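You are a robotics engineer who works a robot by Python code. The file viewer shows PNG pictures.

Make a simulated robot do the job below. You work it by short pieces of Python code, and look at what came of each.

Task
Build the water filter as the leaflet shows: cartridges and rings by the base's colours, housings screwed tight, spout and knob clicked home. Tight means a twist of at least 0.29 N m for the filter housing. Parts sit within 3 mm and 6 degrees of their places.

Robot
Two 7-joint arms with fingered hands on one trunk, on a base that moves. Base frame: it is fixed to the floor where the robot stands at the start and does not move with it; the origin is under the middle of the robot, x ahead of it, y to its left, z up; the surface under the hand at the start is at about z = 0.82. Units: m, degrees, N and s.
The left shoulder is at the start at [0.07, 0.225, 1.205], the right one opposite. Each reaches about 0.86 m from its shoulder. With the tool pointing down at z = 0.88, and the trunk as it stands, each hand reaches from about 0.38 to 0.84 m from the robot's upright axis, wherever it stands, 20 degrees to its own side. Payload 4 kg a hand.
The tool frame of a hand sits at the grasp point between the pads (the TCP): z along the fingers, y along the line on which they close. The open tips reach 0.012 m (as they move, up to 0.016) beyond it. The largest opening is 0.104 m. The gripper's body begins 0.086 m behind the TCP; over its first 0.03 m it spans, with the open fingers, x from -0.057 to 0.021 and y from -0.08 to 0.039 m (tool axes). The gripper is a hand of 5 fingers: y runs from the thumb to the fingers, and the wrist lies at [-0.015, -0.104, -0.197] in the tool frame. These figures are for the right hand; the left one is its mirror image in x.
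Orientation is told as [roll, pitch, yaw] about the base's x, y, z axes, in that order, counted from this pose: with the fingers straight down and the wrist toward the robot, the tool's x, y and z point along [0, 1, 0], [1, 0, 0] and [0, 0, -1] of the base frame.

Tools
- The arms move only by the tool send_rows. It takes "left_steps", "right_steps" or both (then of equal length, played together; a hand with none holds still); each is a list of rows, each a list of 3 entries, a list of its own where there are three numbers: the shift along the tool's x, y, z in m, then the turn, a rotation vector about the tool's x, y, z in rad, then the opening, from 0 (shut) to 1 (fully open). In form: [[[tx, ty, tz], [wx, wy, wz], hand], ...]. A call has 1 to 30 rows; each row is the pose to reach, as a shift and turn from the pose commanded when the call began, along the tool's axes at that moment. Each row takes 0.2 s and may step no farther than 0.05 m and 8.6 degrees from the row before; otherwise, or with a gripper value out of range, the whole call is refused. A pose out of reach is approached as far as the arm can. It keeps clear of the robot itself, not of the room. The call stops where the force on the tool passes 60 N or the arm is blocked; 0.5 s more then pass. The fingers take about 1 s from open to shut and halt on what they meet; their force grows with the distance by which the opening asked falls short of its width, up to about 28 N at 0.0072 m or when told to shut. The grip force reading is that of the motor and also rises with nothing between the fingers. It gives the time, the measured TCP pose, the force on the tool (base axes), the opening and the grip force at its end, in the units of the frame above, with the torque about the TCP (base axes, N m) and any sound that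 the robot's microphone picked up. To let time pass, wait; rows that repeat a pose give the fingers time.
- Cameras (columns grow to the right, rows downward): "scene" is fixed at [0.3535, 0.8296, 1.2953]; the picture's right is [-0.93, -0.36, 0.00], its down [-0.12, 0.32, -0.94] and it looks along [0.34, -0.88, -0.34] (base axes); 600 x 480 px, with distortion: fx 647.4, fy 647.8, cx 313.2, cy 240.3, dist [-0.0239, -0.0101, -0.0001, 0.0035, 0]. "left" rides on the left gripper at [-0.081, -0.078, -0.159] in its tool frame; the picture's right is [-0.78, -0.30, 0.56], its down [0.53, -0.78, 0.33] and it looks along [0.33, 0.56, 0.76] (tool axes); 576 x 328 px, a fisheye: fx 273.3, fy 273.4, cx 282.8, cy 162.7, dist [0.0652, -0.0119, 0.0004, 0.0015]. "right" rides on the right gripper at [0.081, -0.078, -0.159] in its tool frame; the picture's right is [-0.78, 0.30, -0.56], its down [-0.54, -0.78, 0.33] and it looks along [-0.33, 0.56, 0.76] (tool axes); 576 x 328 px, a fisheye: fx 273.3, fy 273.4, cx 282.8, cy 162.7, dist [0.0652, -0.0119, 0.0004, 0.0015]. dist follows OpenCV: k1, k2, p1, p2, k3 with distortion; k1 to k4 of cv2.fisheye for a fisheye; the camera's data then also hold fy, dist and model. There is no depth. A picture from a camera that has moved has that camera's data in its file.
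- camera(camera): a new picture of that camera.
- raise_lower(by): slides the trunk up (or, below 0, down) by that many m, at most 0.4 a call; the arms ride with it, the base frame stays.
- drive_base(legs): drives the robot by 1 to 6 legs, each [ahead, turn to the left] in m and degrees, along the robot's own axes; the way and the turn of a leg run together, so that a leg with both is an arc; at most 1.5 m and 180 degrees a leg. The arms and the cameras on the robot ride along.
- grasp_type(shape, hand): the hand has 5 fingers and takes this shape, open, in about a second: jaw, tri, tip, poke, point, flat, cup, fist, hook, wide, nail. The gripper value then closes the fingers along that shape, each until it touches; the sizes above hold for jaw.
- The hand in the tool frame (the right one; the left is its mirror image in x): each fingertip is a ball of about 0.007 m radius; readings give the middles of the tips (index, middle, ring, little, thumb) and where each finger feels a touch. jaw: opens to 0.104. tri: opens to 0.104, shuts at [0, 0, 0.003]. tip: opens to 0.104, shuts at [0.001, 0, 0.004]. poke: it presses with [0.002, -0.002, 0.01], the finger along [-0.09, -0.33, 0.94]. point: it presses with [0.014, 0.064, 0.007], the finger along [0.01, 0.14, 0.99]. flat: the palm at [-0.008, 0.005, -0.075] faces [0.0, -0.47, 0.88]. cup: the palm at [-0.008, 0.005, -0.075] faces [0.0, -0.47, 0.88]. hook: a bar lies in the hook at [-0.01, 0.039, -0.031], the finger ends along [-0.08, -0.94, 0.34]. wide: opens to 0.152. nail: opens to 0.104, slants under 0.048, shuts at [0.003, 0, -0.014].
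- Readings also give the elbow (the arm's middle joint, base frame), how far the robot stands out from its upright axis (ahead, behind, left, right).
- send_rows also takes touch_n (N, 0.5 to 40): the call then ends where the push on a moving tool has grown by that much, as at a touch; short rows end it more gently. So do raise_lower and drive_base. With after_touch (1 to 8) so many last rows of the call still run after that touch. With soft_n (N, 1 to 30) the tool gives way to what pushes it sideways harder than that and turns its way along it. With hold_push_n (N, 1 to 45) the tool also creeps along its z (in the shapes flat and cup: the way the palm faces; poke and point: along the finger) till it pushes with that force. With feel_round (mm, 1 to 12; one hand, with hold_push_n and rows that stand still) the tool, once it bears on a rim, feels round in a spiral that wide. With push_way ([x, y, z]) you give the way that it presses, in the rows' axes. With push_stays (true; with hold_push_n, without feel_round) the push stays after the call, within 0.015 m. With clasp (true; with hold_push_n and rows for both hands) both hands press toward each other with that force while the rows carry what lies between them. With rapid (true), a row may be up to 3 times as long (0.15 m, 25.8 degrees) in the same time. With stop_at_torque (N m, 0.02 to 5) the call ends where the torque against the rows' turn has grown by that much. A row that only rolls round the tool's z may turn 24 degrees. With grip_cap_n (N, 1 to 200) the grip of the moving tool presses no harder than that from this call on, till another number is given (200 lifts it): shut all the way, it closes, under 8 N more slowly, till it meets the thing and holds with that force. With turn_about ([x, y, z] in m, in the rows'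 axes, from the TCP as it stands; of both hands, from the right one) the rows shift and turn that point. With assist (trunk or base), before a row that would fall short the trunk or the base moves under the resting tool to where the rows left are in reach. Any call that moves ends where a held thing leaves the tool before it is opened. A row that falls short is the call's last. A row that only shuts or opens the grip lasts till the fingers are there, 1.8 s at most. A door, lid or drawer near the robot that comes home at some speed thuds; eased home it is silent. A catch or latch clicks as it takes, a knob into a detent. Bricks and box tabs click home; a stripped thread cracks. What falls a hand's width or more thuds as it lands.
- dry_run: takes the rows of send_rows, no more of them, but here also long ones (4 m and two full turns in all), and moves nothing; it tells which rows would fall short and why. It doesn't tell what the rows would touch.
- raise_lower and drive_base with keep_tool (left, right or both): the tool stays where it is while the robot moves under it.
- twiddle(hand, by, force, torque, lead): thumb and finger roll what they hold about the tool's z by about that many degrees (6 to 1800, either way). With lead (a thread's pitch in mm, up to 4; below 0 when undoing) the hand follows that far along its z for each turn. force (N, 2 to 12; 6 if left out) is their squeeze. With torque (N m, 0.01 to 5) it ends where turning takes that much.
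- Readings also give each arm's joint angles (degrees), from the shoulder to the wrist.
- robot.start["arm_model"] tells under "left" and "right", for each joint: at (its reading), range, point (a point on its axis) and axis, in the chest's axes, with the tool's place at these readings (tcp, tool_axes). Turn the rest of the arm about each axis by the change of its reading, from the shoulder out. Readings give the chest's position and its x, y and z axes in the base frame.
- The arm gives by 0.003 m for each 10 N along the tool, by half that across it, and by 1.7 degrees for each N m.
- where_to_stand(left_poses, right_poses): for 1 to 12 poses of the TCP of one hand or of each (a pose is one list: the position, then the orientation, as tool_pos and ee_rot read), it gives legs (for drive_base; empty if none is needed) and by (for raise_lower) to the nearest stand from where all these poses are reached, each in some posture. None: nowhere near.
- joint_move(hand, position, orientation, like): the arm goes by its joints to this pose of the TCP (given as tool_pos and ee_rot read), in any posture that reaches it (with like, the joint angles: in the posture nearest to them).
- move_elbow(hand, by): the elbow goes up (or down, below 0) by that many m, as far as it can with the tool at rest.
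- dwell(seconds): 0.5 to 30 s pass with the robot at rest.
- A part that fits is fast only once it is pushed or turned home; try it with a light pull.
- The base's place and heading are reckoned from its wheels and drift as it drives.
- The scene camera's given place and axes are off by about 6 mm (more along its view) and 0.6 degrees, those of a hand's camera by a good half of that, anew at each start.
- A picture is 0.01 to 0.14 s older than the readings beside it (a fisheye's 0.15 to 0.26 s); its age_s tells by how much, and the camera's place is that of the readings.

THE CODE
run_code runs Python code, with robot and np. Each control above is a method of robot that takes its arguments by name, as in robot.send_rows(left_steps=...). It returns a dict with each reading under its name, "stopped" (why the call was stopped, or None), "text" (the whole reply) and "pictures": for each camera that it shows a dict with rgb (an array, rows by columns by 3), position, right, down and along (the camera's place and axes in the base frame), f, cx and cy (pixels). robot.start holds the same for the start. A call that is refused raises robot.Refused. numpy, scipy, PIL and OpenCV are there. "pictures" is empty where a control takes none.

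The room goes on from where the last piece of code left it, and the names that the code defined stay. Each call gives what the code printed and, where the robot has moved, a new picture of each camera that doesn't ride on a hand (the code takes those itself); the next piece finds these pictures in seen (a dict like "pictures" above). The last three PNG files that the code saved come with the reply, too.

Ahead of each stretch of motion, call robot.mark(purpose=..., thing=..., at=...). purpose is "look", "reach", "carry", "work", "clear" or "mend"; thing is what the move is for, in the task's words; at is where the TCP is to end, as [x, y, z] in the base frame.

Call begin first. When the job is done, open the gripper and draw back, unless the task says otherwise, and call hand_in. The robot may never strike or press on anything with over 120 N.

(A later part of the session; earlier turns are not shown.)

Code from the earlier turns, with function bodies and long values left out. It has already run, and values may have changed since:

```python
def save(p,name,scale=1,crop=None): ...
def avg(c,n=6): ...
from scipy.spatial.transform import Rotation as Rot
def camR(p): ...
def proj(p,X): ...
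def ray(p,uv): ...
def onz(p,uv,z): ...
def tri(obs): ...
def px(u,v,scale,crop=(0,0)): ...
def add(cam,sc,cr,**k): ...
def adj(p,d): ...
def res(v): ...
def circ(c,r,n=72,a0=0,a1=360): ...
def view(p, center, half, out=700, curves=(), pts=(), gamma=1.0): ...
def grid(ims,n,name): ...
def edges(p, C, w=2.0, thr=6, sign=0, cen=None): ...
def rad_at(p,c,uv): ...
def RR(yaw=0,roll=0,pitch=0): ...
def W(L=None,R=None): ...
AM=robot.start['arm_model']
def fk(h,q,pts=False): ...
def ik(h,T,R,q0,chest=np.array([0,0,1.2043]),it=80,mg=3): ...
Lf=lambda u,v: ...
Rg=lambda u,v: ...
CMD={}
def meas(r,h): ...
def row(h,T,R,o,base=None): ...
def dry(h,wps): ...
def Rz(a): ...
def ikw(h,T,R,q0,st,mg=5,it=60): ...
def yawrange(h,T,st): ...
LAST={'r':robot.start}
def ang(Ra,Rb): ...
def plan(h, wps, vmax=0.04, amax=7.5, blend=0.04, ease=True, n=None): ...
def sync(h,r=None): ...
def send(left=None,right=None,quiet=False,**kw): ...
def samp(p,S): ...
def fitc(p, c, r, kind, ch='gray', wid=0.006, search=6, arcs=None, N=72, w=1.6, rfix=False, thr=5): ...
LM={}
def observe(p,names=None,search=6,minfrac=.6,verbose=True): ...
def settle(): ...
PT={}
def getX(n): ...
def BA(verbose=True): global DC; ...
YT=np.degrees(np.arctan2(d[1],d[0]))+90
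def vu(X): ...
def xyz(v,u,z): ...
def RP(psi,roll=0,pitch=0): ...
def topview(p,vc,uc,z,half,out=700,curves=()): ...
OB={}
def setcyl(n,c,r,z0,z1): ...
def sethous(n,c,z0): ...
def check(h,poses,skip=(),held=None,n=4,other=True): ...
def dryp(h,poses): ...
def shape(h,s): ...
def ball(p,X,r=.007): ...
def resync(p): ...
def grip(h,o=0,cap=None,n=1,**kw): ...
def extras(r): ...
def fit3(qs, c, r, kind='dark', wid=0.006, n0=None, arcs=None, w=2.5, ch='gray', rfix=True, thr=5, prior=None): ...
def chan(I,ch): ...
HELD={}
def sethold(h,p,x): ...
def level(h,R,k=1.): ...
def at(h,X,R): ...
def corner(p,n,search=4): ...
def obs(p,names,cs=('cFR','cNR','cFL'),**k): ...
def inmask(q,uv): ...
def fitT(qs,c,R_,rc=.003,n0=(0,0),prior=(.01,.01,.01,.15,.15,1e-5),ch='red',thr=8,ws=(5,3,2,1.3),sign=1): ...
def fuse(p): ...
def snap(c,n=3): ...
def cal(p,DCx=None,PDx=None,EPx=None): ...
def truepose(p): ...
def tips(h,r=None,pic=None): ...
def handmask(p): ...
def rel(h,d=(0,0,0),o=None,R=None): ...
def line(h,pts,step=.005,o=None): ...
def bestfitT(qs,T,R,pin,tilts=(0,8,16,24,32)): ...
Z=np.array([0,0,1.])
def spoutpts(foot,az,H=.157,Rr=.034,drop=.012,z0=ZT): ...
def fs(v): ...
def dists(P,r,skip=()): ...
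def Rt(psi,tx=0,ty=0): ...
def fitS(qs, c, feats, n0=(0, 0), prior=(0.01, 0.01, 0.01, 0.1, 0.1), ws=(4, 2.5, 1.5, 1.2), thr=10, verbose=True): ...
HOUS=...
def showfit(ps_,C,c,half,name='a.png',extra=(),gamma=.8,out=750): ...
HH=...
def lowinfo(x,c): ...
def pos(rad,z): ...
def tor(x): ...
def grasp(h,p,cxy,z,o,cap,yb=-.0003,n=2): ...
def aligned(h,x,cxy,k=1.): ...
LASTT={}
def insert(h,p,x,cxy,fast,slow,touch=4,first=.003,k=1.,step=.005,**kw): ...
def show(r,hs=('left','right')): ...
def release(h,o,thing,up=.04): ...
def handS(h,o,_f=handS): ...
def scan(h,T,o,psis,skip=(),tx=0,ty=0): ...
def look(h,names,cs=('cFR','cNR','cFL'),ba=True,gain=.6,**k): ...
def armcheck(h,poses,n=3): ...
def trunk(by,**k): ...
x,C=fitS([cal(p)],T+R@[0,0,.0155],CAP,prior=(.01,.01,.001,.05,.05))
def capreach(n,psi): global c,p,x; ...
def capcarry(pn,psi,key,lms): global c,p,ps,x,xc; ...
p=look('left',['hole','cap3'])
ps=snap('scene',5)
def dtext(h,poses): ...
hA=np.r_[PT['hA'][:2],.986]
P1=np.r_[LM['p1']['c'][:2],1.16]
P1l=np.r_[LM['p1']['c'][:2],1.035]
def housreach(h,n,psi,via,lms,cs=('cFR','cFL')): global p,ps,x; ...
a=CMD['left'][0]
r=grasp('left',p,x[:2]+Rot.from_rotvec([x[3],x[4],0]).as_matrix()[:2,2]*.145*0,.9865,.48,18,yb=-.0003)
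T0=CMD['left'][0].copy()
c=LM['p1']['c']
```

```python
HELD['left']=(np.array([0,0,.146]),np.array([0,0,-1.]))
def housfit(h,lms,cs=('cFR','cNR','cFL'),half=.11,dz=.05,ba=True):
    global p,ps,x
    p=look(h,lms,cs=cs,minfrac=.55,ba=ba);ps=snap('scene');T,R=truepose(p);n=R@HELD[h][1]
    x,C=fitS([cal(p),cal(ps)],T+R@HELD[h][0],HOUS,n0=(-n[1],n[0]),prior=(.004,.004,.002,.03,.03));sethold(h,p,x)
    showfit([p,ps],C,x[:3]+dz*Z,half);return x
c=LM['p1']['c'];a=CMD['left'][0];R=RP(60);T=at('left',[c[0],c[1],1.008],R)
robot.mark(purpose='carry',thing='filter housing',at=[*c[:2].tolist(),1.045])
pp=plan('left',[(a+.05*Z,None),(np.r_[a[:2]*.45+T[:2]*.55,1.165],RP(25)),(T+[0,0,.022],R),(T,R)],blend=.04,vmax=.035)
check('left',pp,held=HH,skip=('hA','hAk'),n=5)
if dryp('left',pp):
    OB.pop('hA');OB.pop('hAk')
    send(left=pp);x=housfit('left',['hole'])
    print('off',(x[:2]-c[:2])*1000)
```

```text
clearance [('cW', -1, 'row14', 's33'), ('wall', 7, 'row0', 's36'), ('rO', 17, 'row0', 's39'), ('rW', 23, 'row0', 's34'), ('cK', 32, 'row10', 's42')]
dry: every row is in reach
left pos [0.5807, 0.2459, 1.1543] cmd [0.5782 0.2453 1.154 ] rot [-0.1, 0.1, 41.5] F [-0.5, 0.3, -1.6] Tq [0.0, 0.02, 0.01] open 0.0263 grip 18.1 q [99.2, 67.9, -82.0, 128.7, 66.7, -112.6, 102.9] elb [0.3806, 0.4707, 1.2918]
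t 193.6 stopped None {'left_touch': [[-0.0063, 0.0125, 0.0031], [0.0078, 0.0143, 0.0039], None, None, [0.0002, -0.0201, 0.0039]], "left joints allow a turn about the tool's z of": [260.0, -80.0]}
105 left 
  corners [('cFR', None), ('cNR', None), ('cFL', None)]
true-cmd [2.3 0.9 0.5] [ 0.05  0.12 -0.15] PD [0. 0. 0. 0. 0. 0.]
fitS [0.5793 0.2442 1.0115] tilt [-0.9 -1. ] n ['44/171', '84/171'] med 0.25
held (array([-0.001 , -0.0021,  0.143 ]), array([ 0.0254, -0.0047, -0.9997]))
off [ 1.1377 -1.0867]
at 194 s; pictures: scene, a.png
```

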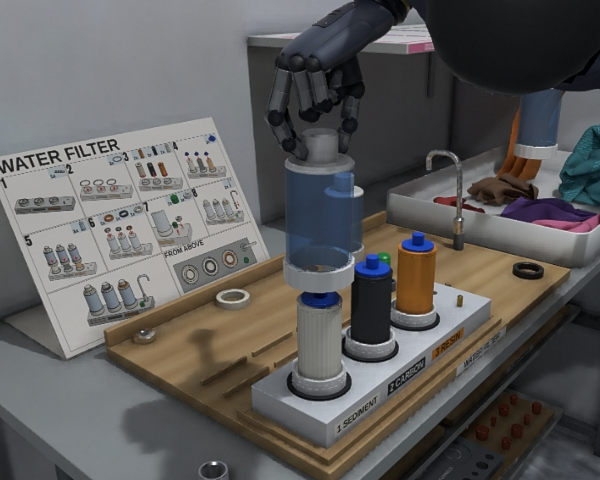

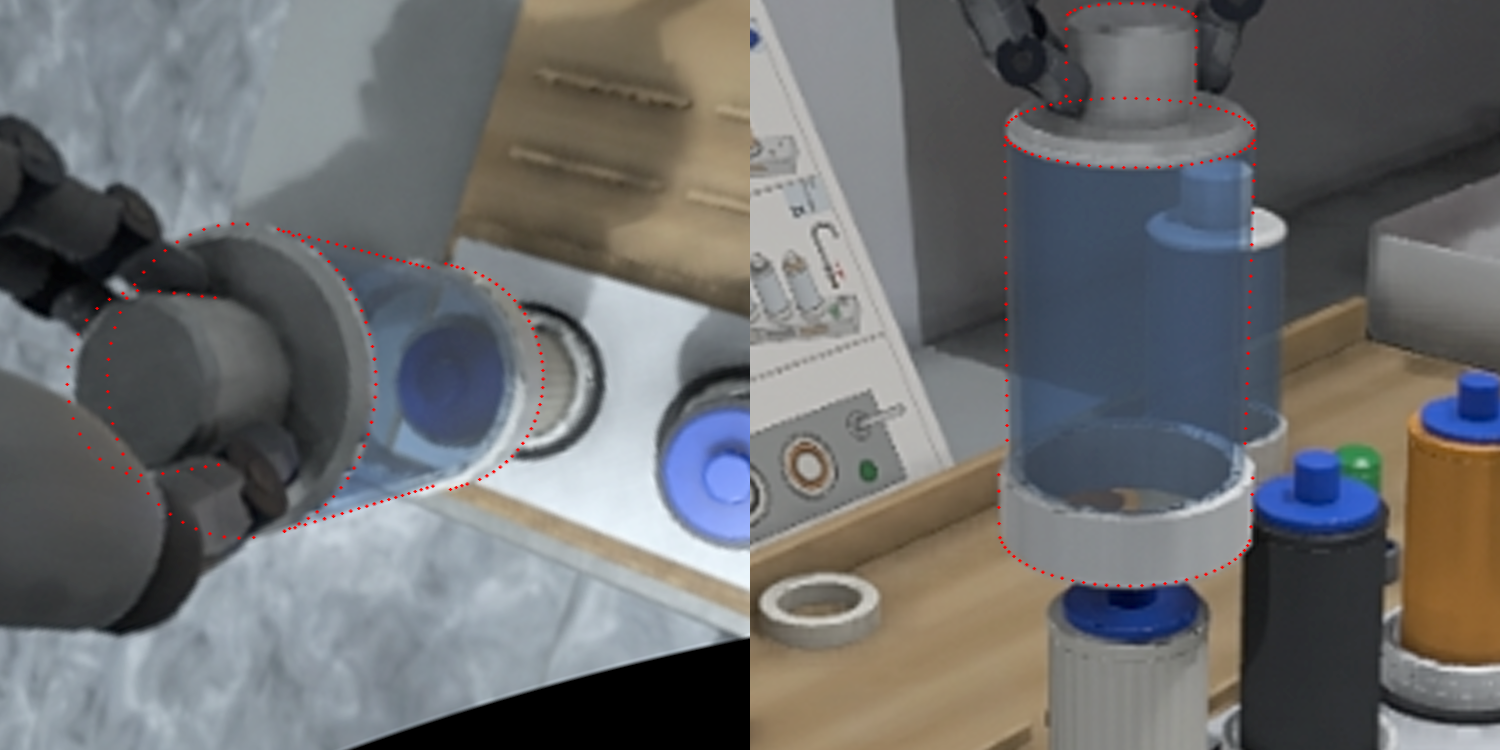

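```python
def lower(h,p,x,c,zb,k=.8):
    T,R=aligned(h,x,c,k);d=x[2]-zb
    pp=plan(h,[(T-.012*Z,R),(T-d*Z,R)],vmax=.02,blend=.004);send(**{h:pp})
LASTT['left']=truepose(p)[0]
T,R=aligned('left',x,c,.8);print(T-CMD['left'][0],ang(R,CMD['left'][1]))
```

```text
[ 0.001  -0.0007 -0.    ] 1.08990669247211
at 194 s; pictures: none, as the robot has not moved
```

```python
lower('left',p,x,c,.912)
x=housfit('left',['hole'],half=.07,dz=.01)
print('off',(x[:2]-c[:2])*1000)
save(p,'b.png',2)
```

```text
left pos [0.5802, 0.2436, 1.0524] cmd [0.5806 0.2452 1.0548] rot [1.2, 0.4, 41.4] F [0.1, 0.4, -1.6] Tq [0.01, -0.04, -0.01] open 0.0263 grip 17.7 q [87.0, 68.3, -89.9, 130.4, 53.5, -103.5, 109.4] elb [0.3834, 0.4722, 1.2625]
t 195.9 stopped None {'left_touch': [[-0.0055, 0.012, 0.0036], [0.0082, 0.0141, 0.0035], None, None, [0.0015, -0.0211, 0.0026]], "left joints allow a turn about the tool's z of": [270.0, -60.0]}
107 left 
  corners [('cFR', None), ('cNR', None), ('cFL', array([ 0. , -0.4]))]
true-cmd [-0.7 -1.5 -2.6] [ 0.02  0.12 -0.13] PD [-0.2 -0.  -0.1 -0.   0.3  0.1]
fitS [0.5771 0.2432 0.9099] tilt [-0.2 -0.3] n ['39/171', '86/171'] med 0.32
held (array([-0.0015, -0.0016,  0.1423]), array([ 0.0272, -0.0067, -0.9996]))
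off [-1.0736 -2.0195]
at 196 s; pictures: scene, a.png, b.png
```

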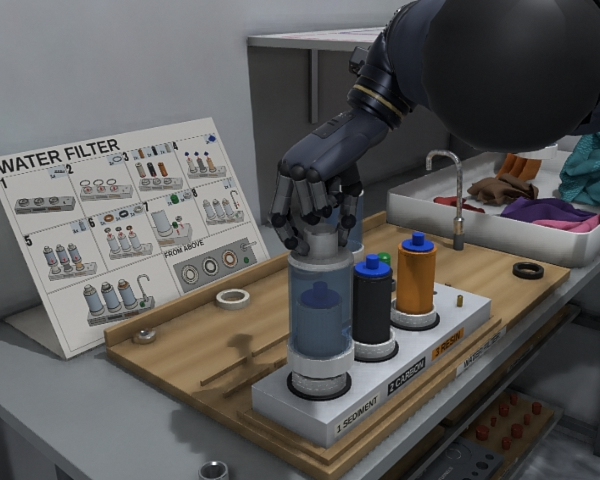

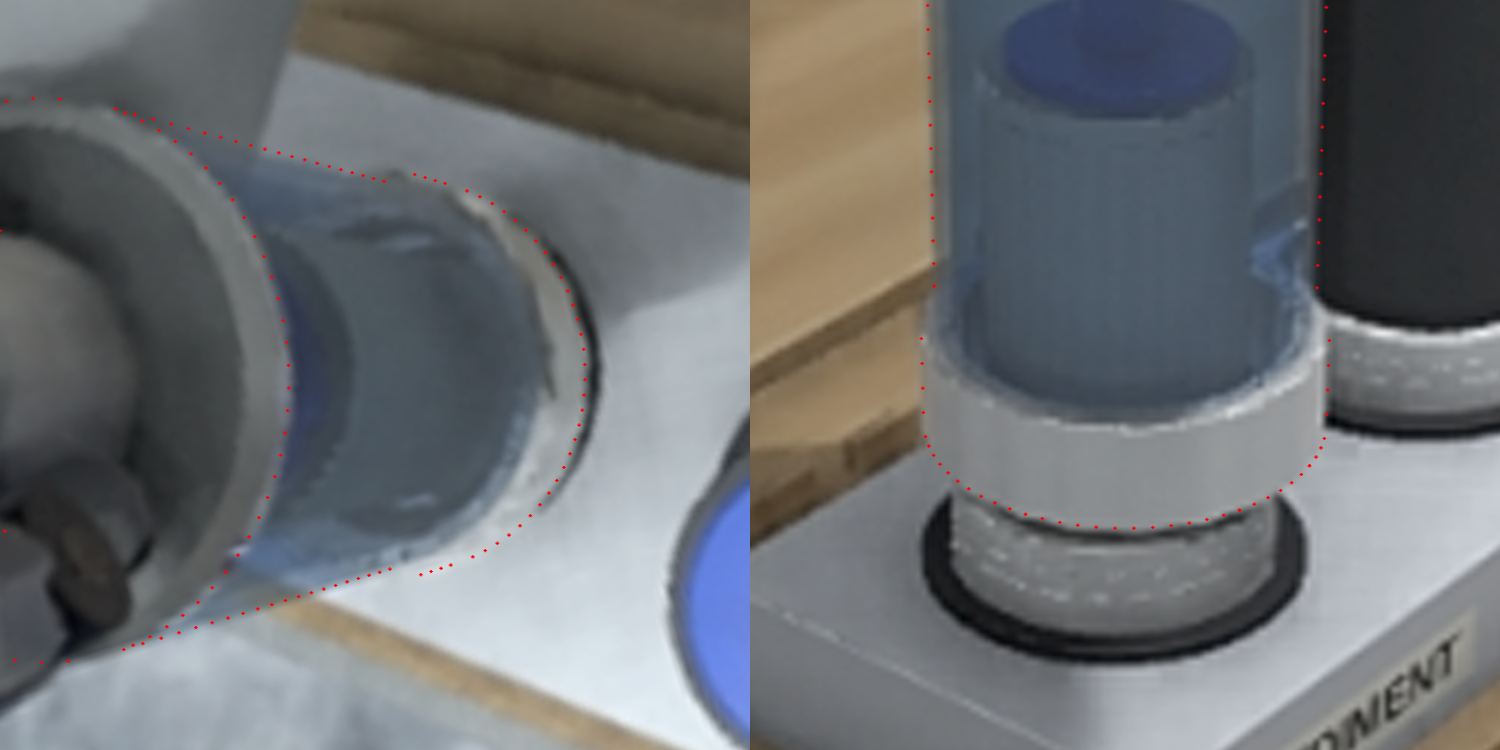

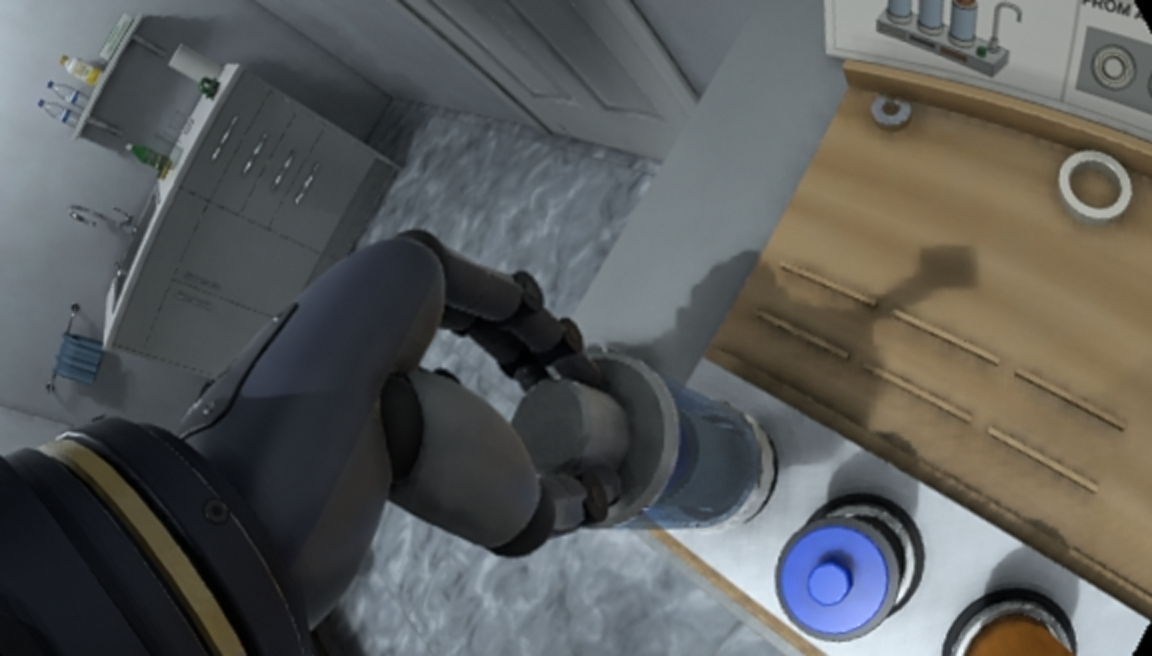

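```python
robot.mark(purpose='carry',thing='filter housing',at=[*c[:2].tolist(),1.038])
r=insert('left',p,x,c,.007,.027,k=1.,touch=4,first=.001)
print(r['text'])
ps=snap('scene');x2,C=fitS([cal(ps)],np.r_[c[:2],x[2]-(LASTT['left'][2]-r['left_tool_pos'][2])],HOUS,prior=(.001,.001,.003,.01,.01));showfit([ps],C,np.r_[c[:2],.90],.06)
```

```text
left pos [0.5815, 0.2449, 1.0409] cmd [0.5815 0.2449 1.0409] rot [1.6, 0.0, 41.4] F [1.2, -1.2, -1.6] Tq [-0.01, 0.02, 0.0] open 0.0263 grip 17.9 q [85.4, 68.0, -90.7, 129.9, 51.7, -102.7, 109.8] elb [0.3825, 0.473, 1.2565]
t 198.5 stopped stopped in row 8 (left hand): the force on the tool changed by as much as was asked; the commanded pose now lies on the row's line, as far along as the tool got {'left_touch': [[-0.0059, 0.0123, 0.0038], [0.0084, 0.0147, 0.0038], None, None, [0.0008, -0.0213, 0.0035]], "left joints allow a turn about the tool's z of": [270.0, -70.0]}
went down 0.0113 bottom at 0.8987
t: 198.5
left_tool_pos: [0.5815, 0.2449, 1.0409]
left_ee_rot: [1.6, 0.0, 41.4]
left_force: [1.2, -1.2, -1.6]
left_wrist_torque: [-0.01, 0.02, 0.0]
left_opening: 0.0263
left_gripper_force: 17.9
left_shape: tri
left_fingertips: [[-0.0084, 0.0159, 0.0021], [0.0091, 0.0176, 0.0042], [0.0252, -0.0043, -0.0659], [0.0372, -0.0052, -0.0709], [-0.0004, -0.0251, 0.0036]]
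left_touch: [[-0.0059, 0.0123, 0.0038], [0.0084, 0.0147, 0.0038], -, -, [0.0008, -0.0213, 0.0035]]
left_joint angles: [85.4, 68.0, -90.7, 129.9, 51.7, -102.7, 109.8]
left_elbow: [0.3825, 0.473, 1.2565]
right_tool_pos: [0.4031, -0.404, 1.1602]
right_ee_rot: [-0.1, 0.1, -18.7]
right_force: [0.8, -0.9, -1.6]
right_wrist_torque: [-0.02, 0.01, 0.01]
right_opening: 0.0249
right_gripper_force: 17.9
right_shape: tri
right_fingertips: [[0.0085, 0.0187, 0.0038], [-0.0089, 0.0178, 0.0044], [-0.0262, -0.005, -0.0658], [-0.0363, -0.0053, -0.0703], [-0.0001, -0.024, 0.0029]]
right_touch: [[0.0065, 0.0154, 0.0037], [-0.007, 0.0155, 0.0042], -, -, [-0.0001, -0.0194, 0.0034]]
right_joint angles: [86.2, 92.2, -62.9, 140.9, -102.8, 84.5, -122.8]
right_elbow: [0.0617, -0.5689, 1.2752]
left joints allow a turn about the tool's z of: [270.0, -70.0]
trunk travel left (down, up): [-0.761, 0.179]
robot x, y, heading: [0.0816, -0.0067, -10.0]
stands out: [0.492, 0.27, 0.589, 0.624]
chest position: [0.084, -0.0079, 1.2665]
chest axes: [[0.9848, -0.1734, -0.0009], [0.1734, 0.9848, 0.0002], [0.0008, -0.0003, 1.0]]
stopped in row 8 (left hand): the force on the tool changed by as much as was asked; the commanded pose now lies on the row's line, as far along as the tool got
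fitS [0.578  0.2448 0.8991] tilt [-0.7  0. ] n ['81/171'] med 0.27
at 198 s; pictures: scene, a.png
```

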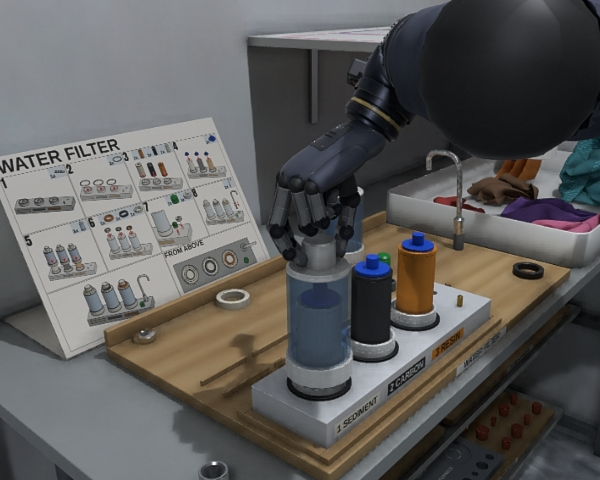

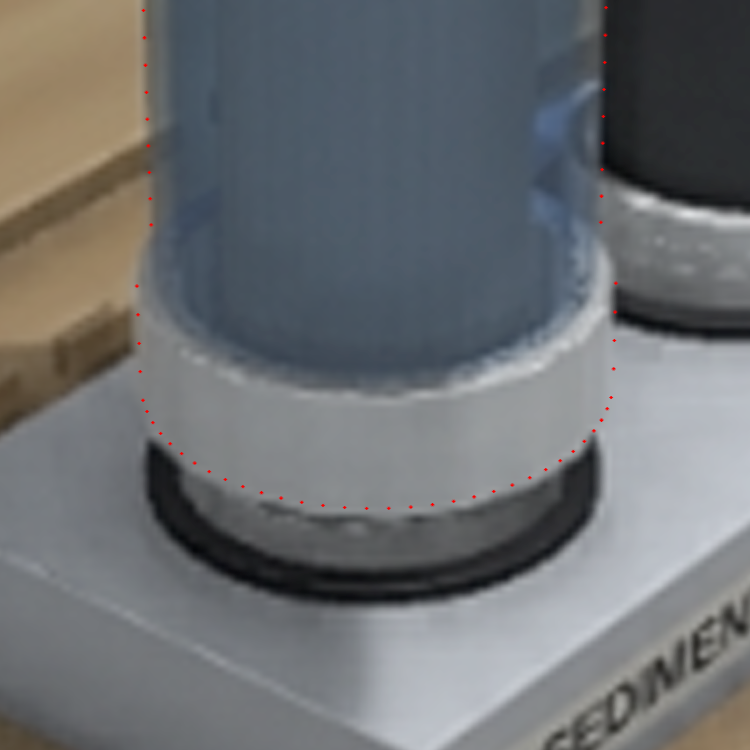

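```python
z0=r['left_tool_pos'][2]
r=send(left=line('left',[(0,0,-.012)],step=.0015),touch_n=4);extras(r)
print(z0-r['left_tool_pos'][2])
x=housfit('left',['hole'],half=.07,dz=.03)
print('off',(x[:2]-c[:2])*1000, LAST['r']['left_force'],LAST['r'].get('left_mean force'))
```

```text
left pos [0.5816, 0.245, 1.0407] cmd [0.5816 0.245  1.0407] rot [1.6, 0.0, 41.4] F [0.7, -2.6, 1.2] Tq [0.0, 0.01, 0.0] open 0.0263 grip 18.0 q [85.3, 68.1, -90.6, 129.7, 51.6, -102.6, 109.6] elb [0.3825, 0.473, 1.2565]
t 199.7 stopped stopped in row 3 (left hand): the force on the tool changed by as much as was asked; the commanded pose now lies on the row's line, as far along as the tool got {'left_touch': [[-0.0057, 0.013, 0.0025], [0.0082, 0.0142, 0.0032], None, None, [0.001, -0.0208, 0.0027]], "left joints allow a turn about the tool's z of": [270.0, -70.0]}
  > left_touch: [[-0.0057, 0.013, 0.0025], [0.0082, 0.0142, 0.0032], -, -, [0.001, -0.0208, 0.0027]]
  > right_touch: [[0.007, 0.0145, 0.0038], [-0.0077, 0.0146, 0.0042], -, -, [0.0003, -0.0191, 0.003]]
0.00019999999999997797
110 left 
  corners [('cFR', None), ('cNR', None), ('cFL', array([-1., -1.]))]
true-cmd [-0.   0.1 -0.3] [-0.04  0.04 -0.05] PD [-0.5 -0.7 -0.4 -0.8  0.7 -0.2]
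fitS [0.5782 0.2444 0.8981] tilt [-0.4  0.2] n ['30/171', '79/171'] med 0.31
held (array([-0.0022, -0.0028,  0.1423]), array([ 0.0302,  0.0057, -0.9995]))
off [ 0.0312 -0.87  ] [0.9, -2.1, 0.5] [0.44, -2.13, 0.7]
at 200 s; pictures: scene, a.png
```

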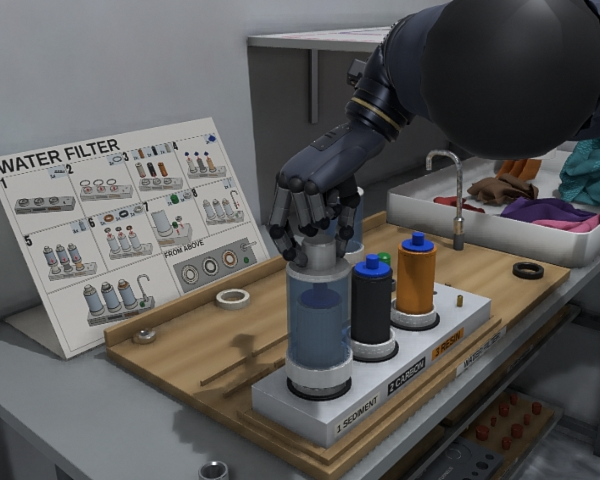

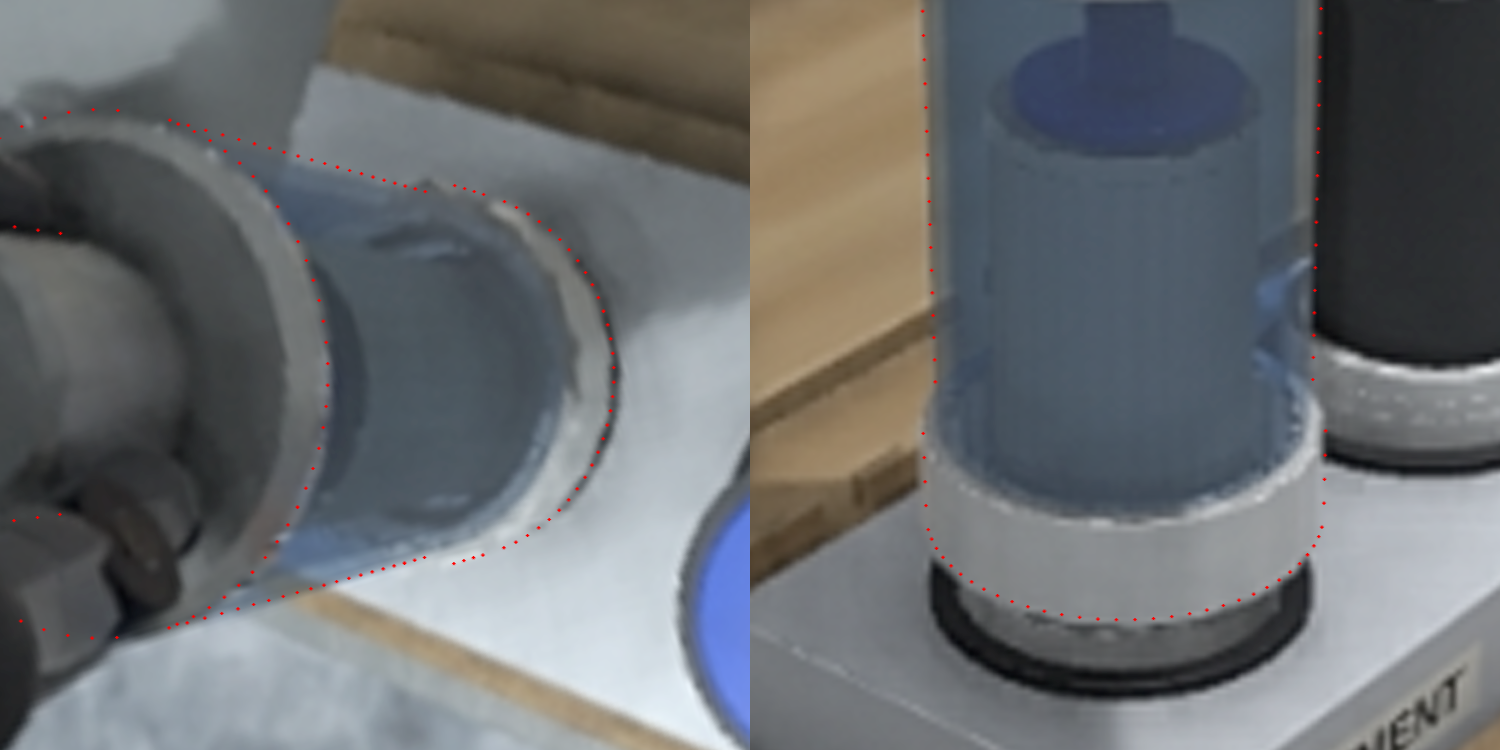

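```python
def psiof(R): 
    y=R[:,1];return (np.degrees(np.arctan2(y[1],y[0]))-YT+180)%360-180
def knobc(h,r=None):
    r=r or LAST['r'];F=np.array(r[h+'_fingertips']);P=F[[0,1,4]][:,:2]
    A=2*(P[1:]-P[0]);b=(P[1:]**2).sum(1)-(P[0]**2).sum();return np.linalg.solve(A,b)
def arc(h,cxy,deg,step=8.,pitch=0,o=None,ease=True):
    T,R,o0=CMD[h];n=int(np.ceil(abs(deg)/step+(.8 if ease else 0)));w=np.ones(n)
    if ease and n>2: w[0]=.6;w[-1]=.6
    a=np.cumsum(w)/w.sum()*deg;C=np.r_[cxy[:2],T[2]]
    return [(C+Rz(t)@(T-C)+Z*pitch*t/360,Rz(t)@R,o0 if o is None else o) for t in a]
def rep(h,r):
    T,R=meas(r,h);print('psi',round(psiof(R),1),'z',r[h+'_tool_pos'][2],'F',r[h+'_force'],r.get(h+'_mean force'),'Tq',r[h+'_wrist_torque'],'grip',r[h+'_gripper_force'],'knob',(T+R@np.r_[knobc(h,r),.0035]).round(4),'stop',r['stopped']);extras2(r)
def extras2(r):
    for l in r['text'].split('\n'):
        if any(w in l for w in('sound','click','heard','feel','crack','thud','torque against','microphone')): print('  >',l)
rep('left',LAST['r'])
AX=np.array([.5783,.2448])
robot.mark(purpose='work',thing='filter housing',at=[.578,.245,1.03])
r=send(left=arc('left',AX,-70),hold_push_n=3,stop_at_torque=.25);rep('left',r)
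```

```text
psi 59.9 z 1.0407 F [0.9, -2.1, 0.5] [0.44, -2.13, 0.7] Tq [0.01, -0.01, 0.0] grip 17.9 knob [0.5773 0.2445 1.0373] stop None
left pos [0.5797, 0.2397, 1.0392] cmd [0.5797 0.2397 1.0392] rot [1.5, 0.0, -28.7] F [-0.5, -2.4, 1.4] Tq [-0.03, -0.02, 0.06] open 0.0269 grip 18.0 q [82.2, 88.6, -88.2, 127.7, 69.1, -51.7, 26.6] elb [0.2745, 0.524, 1.2632]
t 202.8 stopped None {'left_touch': [[-0.0065, 0.0127, 0.0036], [0.0089, 0.014, 0.0039], None, None, [-0.0003, -0.0206, 0.0031]], "left joints allow a turn about the tool's z of": [200.0, -130.0]}
psi -10.2 z 1.0392 F [-0.5, -2.4, 1.4] None Tq [-0.03, -0.02, 0.06] grip 18.0 knob [0.5787 0.2437 1.0358] stop None
at 203 s; pictures: scene
```

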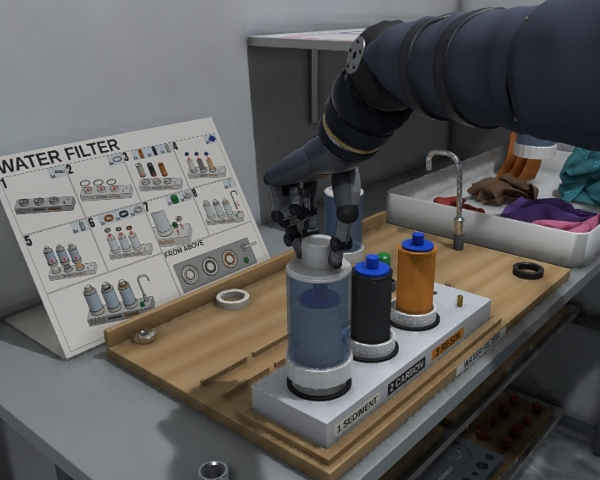

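```python
AX=np.array([.5783,.2440])
r=send(left=arc('left',AX,-150),hold_push_n=3,stop_at_torque=.2);rep('left',r)
ps=snap('scene');x2,C=fitS([cal(ps)],np.r_[c[:2],r['left_tool_pos'][2]-.1423],HOUS,prior=(.0003,.0003,.003,.01,.01));showfit([ps],C,np.r_[c[:2],.90],.06)
```

```text
left pos [0.5745, 0.2511, 1.0372] cmd [0.5745 0.2511 1.0372] rot [1.7, -0.2, -178.4] F [1.5, -1.1, 0.8] Tq [-0.02, 0.01, 0.05] open 0.027 grip 17.5 q [79.9, 56.3, -80.7, 86.9, 112.2, -116.3, -132.2] elb [0.429, 0.4266, 1.2342]
t 207.2 stopped None {'left_touch': [[-0.0054, 0.0119, 0.0033], [0.0087, 0.0137, 0.0027], None, None, [0.0029, -0.0199, 0.0015]], "left joints allow a turn about the tool's z of": [50.0, -280.0]}
psi -159.9 z 1.0372 F [1.5, -1.1, 0.8] None Tq [-0.02, 0.01, 0.05] grip 17.5 knob [0.5777 0.2472 1.0338] stop None
fitS [0.5782 0.2453 0.8949] tilt [0.4 0.3] n ['89/171'] med 0.26
at 207 s; pictures: scene, a.png
```

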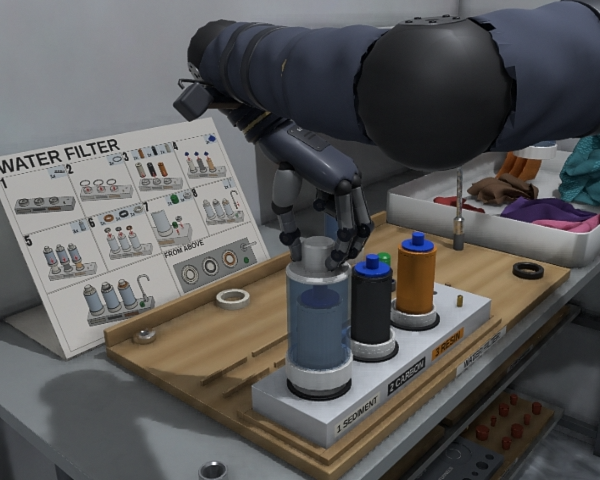

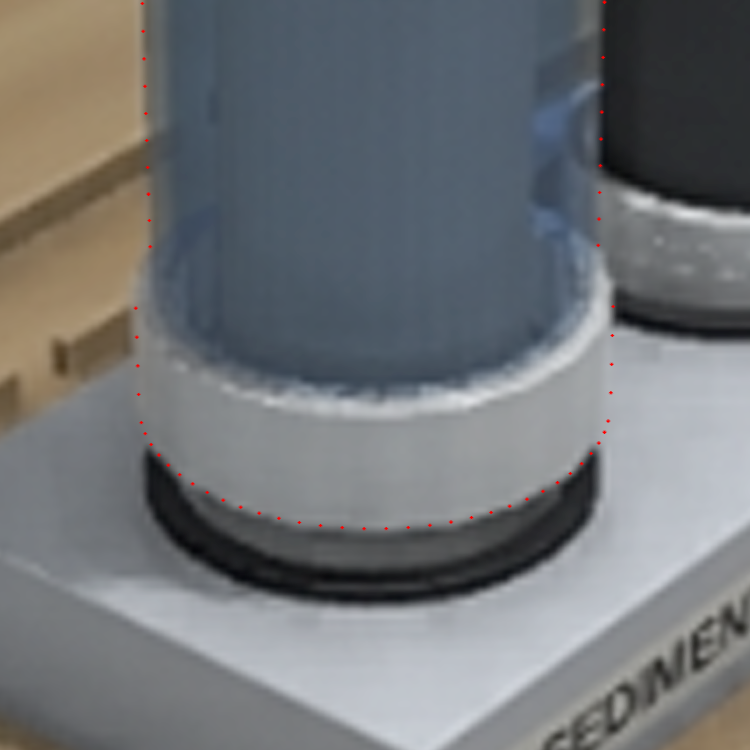

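```python
PSI={'left':-160.}
def rolls(h,deg,step,o=None,base=None):
    T,R,o0=base or CMD[h];n=int(np.ceil(abs(deg)/step+.9));w=np.ones(n)
    if n>2: w[0]=.55;w[-1]=.55
    a=np.cumsum(w)/w.sum()*deg
    return [(T.copy(),R@Rot.from_euler('z',-t,degrees=True).as_matrix(),o0 if o is None else o) for t in a]
def rewind(h,c,zb,psi0,o=.56,cap=18):
    # open, swing the wrist back about the knob, close again
    cur=psiof(CMD[h][1]);cur+=360*round((PSI[h]-cur)/360)
    send(**{h:[rel(h,o=o)]},quiet=True)
    T=np.r_[c[:2],zb+.1465];b=(T,RP(cur+6),o)
    r=send(**{h:[b]+rolls(h,psi0-cur-6,21,base=b)},quiet=True);PSI[h]=psi0
    Tm,Rm=meas(r,h);e=T-Tm;print('after rewind err',(e*1000).round(1),'F',r[h+'_force'],'stop',r['stopped'],'q',r[h+'_joint angles'])
    if np.linalg.norm(e)>.007 or r['stopped']: return None
    CMD[h][0]=CMD[h][0]-.7*e
    r=send(**{h:[(T-[0,0,.0005],RP(psi0),.3),(T-[0,0,.001],RP(psi0),0),(T-[0,0,.001],RP(psi0),0)]},grip_cap_n=cap,quiet=True);rep(h,r);return r
def turn(h,deg,step=12,tq=.2,push=3):
    a=psiof(CMD[h][1]);r=send(**{h:rolls(h,deg,step)},hold_push_n=push,stop_at_torque=tq,quiet=True)
    b=psiof(meas(r,h)[1]);d=-((a-b+5)%360-5);PSI[h]+=d;print('turned',round(d,1));rep(h,r);return r
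def hz(c,z0,show_=True):
    ps=snap('scene');x2,C=fitS([cal(ps)],np.r_[c[:2],z0],HOUS,prior=(.0002,.0002,.003,.005,.005))
    if show_: showfit([ps],C,np.r_[c[:2],.90],.06)
    return x2[2]
zb=.8949
r=rewind('left',c,zb,90)
if r:
    r=turn('left',-260);zb=hz(c,zb-.0035)
```

```text
after rewind err [-0.2  2.3  0.3] F [-0.6, -0.8, -0.1] stop None q [89.0, 59.1, -94.4, 122.1, 63.9, -115.8, 140.3]
psi 90.0 z 1.0399 F [-0.1, 1.2, -0.3] None Tq [0.04, 0.02, 0.0] grip 12.3 knob [0.5779 0.2448 1.0364] stop None
turned -259.7
psi -169.7 z 1.0379 F [0.5, 1.3, 3.2] None Tq [0.0, -0.03, 0.02] grip 17.9 knob [0.5782 0.2445 1.0344] stop None
fitS [0.5782 0.2452 0.8926] tilt [0.  0.1] n ['85/171'] med 0.23
at 220 s; pictures: scene, a.png
```

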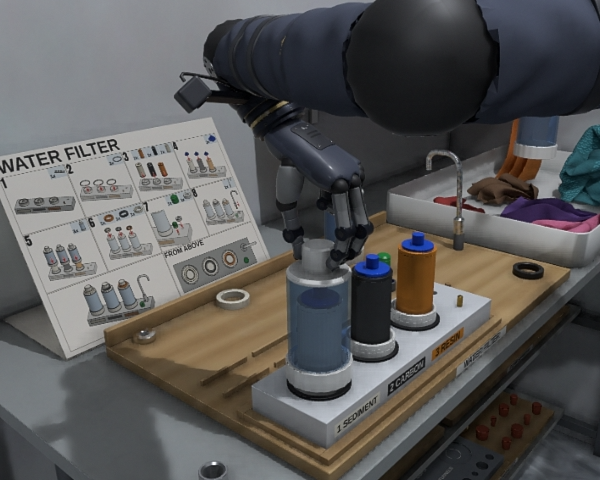

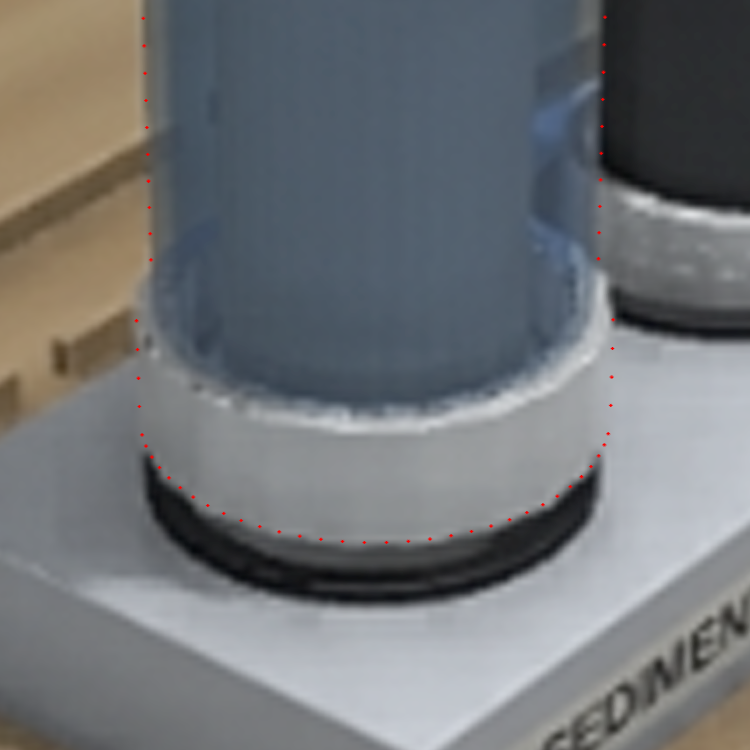

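```python
r=rewind('left',c,zb,100)
if r:
    r=turn('left',-285);zb=hz(c,zb-.003)
```

```text
after rewind err [0.1 0.2 2. ] F [-0.2, -0.3, -0.5] stop None q [97.2, 56.3, -104.2, 118.6, 71.9, -113.9, 150.6]
psi 99.6 z 1.0381 F [0.5, -3.5, 0.9] None Tq [-0.02, -0.03, 0.01] grip 17.5 knob [0.5786 0.244  1.0346] stop None
turned -285.5
psi 174.5 z 1.0346 F [1.9, -1.1, 3.0] None Tq [0.01, -0.02, 0.03] grip 18.2 knob [0.5781 0.2457 1.0311] stop None
fitS [0.5781 0.2452 0.8908] tilt [-0.8 -0. ] n ['83/171'] med 0.24
at 232 s; pictures: scene, a.png
```

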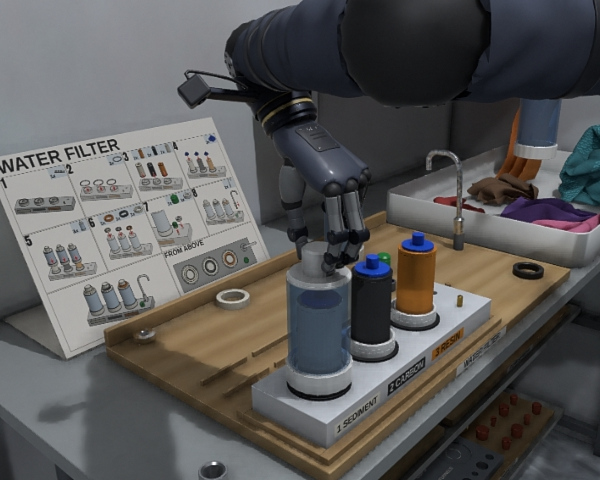

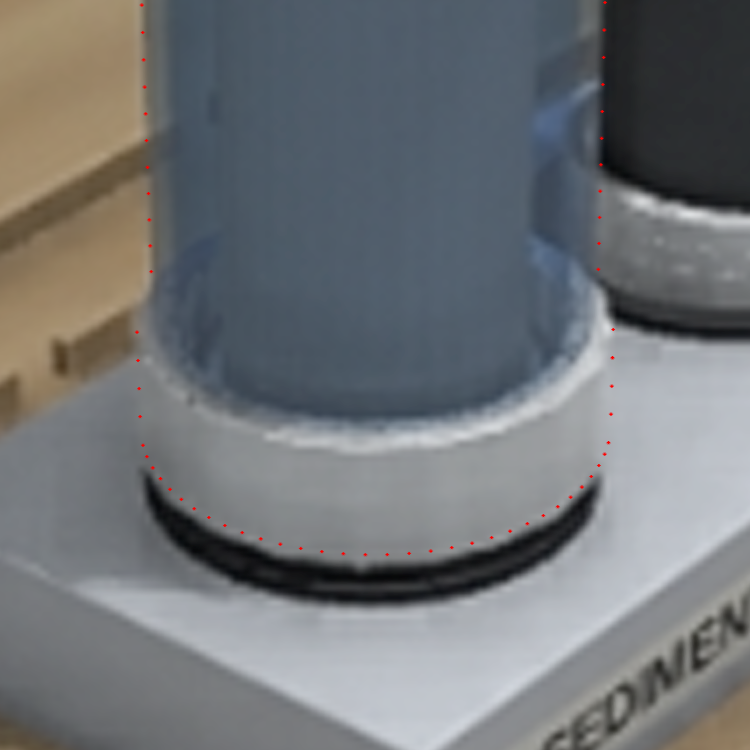

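```python
zb=.8893
r=rewind('left',c,zb,100,cap=16)
if r:
    r=turn('left',-285,step=10.5,tq=.15);print(r['text'].split('\n')[-1]);zb=hz(c,r['left_tool_pos'][2]-.1453)
```

```text
after rewind err [-0.3 -1.5 -0.6] F [0.1, 0.9, 0.0] stop None q [101.7, 55.4, -110.9, 118.2, 73.6, -110.3, 152.4]
psi 100.3 z 1.0344 F [-0.3, 0.2, -0.2] None Tq [0.01, 0.0, -0.03] grip 11.1 knob [0.5777 0.2453 1.0309] stop None
turned -284.8
psi 175.2 z 1.0308 F [1.5, 0.9, 4.1] None Tq [-0.01, 0.0, 0.05] grip 16.5 knob [0.5783 0.2455 1.0273] stop None
chest axes: [[0.9849, -0.1733, -0.0001], [0.1733, 0.9849, 0.0], [0.0001, 0.0, 1.0]]
fitS [0.5782 0.2453 0.8864] tilt [-0.1  0.1] n ['83/171'] med 0.22
at 246 s; pictures: scene, a.png
```

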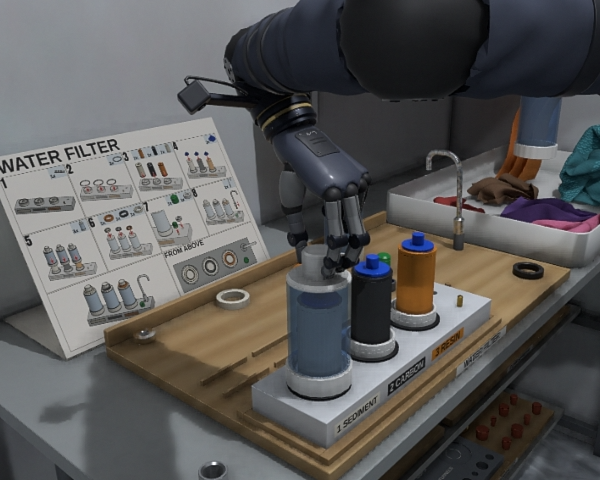

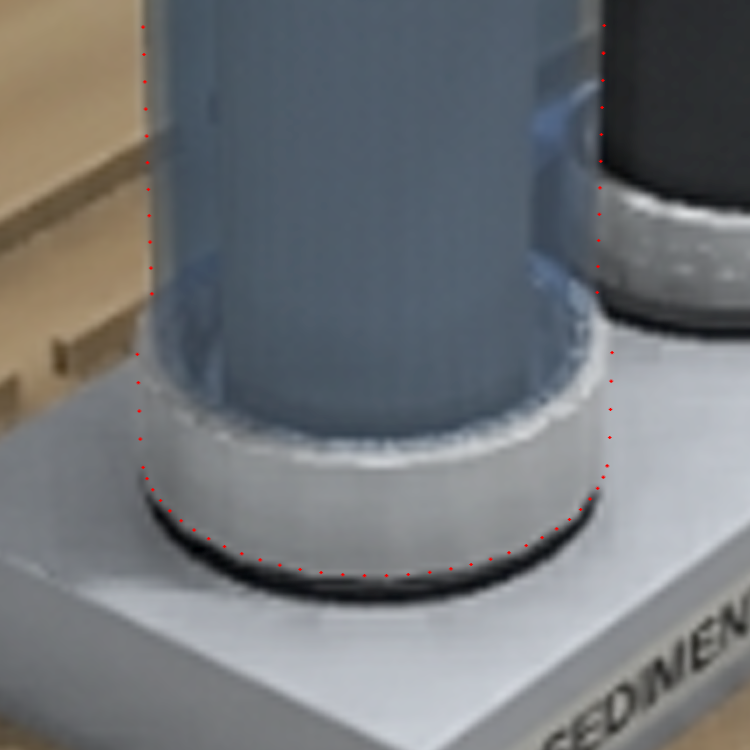

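```python
zb=.886
r=rewind('left',c,zb,70,cap=22)
if r:
    r=turn('left',-200,step=7,tq=.15);print(r['text'].split('\n')[-1]);zb=hz(c,r['left_tool_pos'][2]-.1453)
```

```text
after rewind err [ 0.2 -1.  -0.4] F [0.9, -0.3, -0.2] stop None q [93.5, 65.1, -101.6, 128.8, 54.9, -104.0, 123.5]
psi 69.8 z 1.0293 F [-0.5, 0.1, 0.3] None Tq [0.01, 0.02, 0.04] grip 22.0 knob [0.5766 0.2463 1.0258] stop None
turned -56.4
psi 13.6 z 1.0298 F [-0.5, 0.9, -0.4] None Tq [0.01, -0.04, 0.17] grip 22.0 knob [0.5769 0.245  1.0263] stop stopped in row 10 (left hand): the torque grew by the amount asked; the commanded pose is now the measured one
stopped in row 10 (left hand): the torque grew by the amount asked; the commanded pose is now the measured one
fitS [0.5782 0.2452 0.8862] tilt [-0.1  0.1] n ['93/171'] med 0.32
at 256 s; pictures: scene, a.png
```

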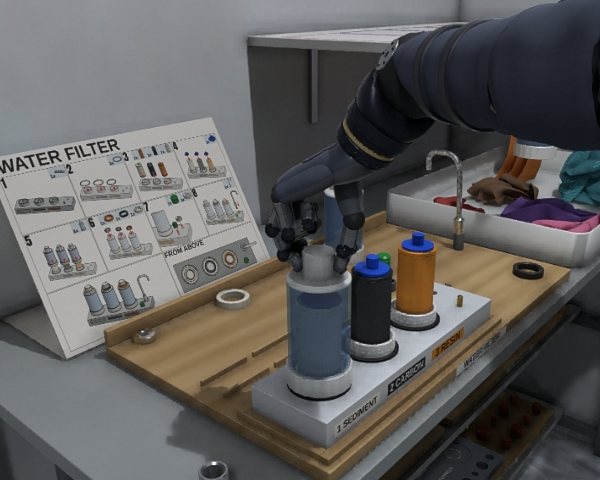

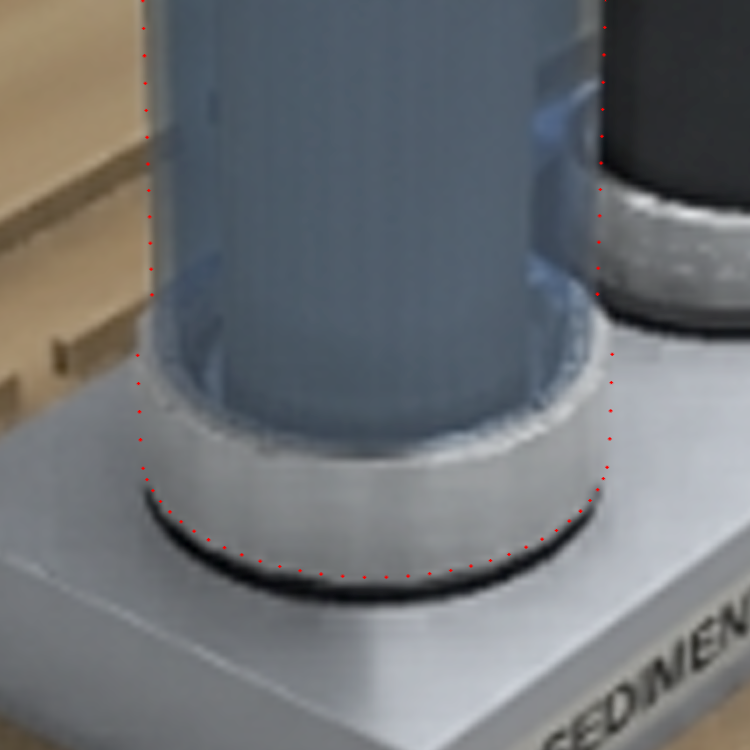

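```python
def tighten(h,goal=.41,maxdeg=70,step=2.5):
    t0=LAST['r'][h+'_wrist_torque'][2];a=psiof(CMD[h][1])
    r=send(**{h:rolls(h,-maxdeg,step)},hold_push_n=3,stop_at_torque=round(max(.05,goal-t0),3),grip_cap_n=28,quiet=True)
    d=psiof(meas(r,h)[1])-a;PSI[h]+=d;print('from',t0,'turned',round(d,1));rep(h,r);print(r[h+'_fingertips']);return r
print(LAST['r']['left_fingertips'])
r=tighten('left')
```

```text
[[-0.0091, 0.0198, 0.0036], [0.01, 0.0181, 0.0032], [0.0264, -0.0039, -0.0654], [0.0374, -0.0054, -0.0692], [-0.0039, -0.0229, 0.0037]]
from 0.17 turned -5.5
psi 8.1 z 1.0297 F [-0.9, -0.3, -0.3] None Tq [0.0, 0.0, 0.38] grip 28.3 knob [0.5765 0.245  1.0262] stop stopped in row 4 (left hand): the torque grew by the amount asked; the commanded pose is now the measured one
[[-0.0091, 0.0198, 0.0036], [0.01, 0.0181, 0.0032], [0.0264, -0.0039, -0.0654], [0.0374, -0.0054, -0.0692], [-0.0044, -0.0227, 0.0027]]
at 258 s; pictures: scene
```

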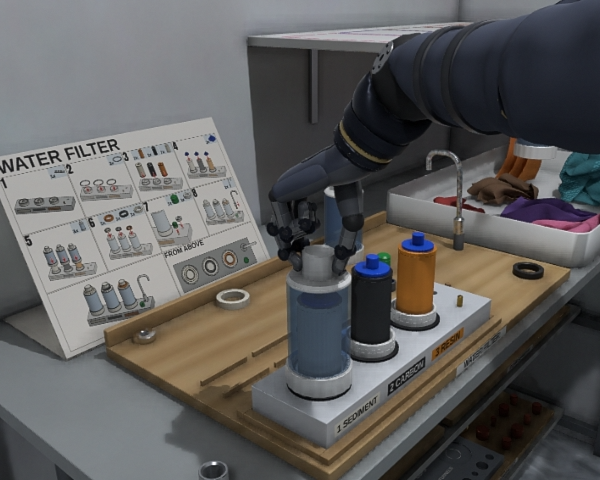

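```python
sethous('h1',LM['p1']['c'],.886);OB.pop('cW',None)
T=np.r_[PT['hB'][:2],1.05]
scan('left',T,.52,[-60,-45,-30,-15,0],skip=('hB','hBk'))
for psi in(-45,-30,-15):
    armcheck('left',[(T,RP(psi),.5),(T-.064*Z,RP(psi),.5)])
    print(dtext('left',[(CMD['left'][0]+.04*Z,CMD['left'][1],.5),(T,RP(psi),.5),(T-.064*Z,RP(psi),.5)]).split('\n')[0])
```

```text
-60 [('shelf', 43, 23), ('spout', 150, 1)]
   -45 [('shelf', 30, 28), ('spout', 157, 0)]
   -30 [('shelf', 4, 28), ('spout', 166, 0)]
   -15 [('shelf', -14, 28), ('wall', 170, 5)]
   0 [('shelf', -33, 28), ('spout', 167, 16)]
arm [('shelf', 88, 'row1', 's7'), ('h1k', 139, 'row1', 's13'), ('cO', 155, 'row1', 's3')] elbow [0.5135 0.1513 1.2247] q [ 83.   4. -94.  57.  88. -45.  -1.] e 0.0001
every row is in reach
arm [('shelf', 69, 'row1', 's7'), ('h1k', 144, 'row1', 's13'), ('cO', 157, 'row1', 's3')] elbow [0.5143 0.1522 1.2303] q [ 84.   5. -96.  62.  72. -47.  27.] e 0.0001
every row is in reach
arm [('shelf', 46, 'row1', 's7'), ('h1k', 149, 'row1', 's13'), ('cO', 157, 'row1', 's3')] elbow [0.5128 0.1425 1.2316] q [ 85.   3. -97.  64.  61. -54.  49.] e 0.0001
every row is in reach
at 258 s; pictures: scene
```

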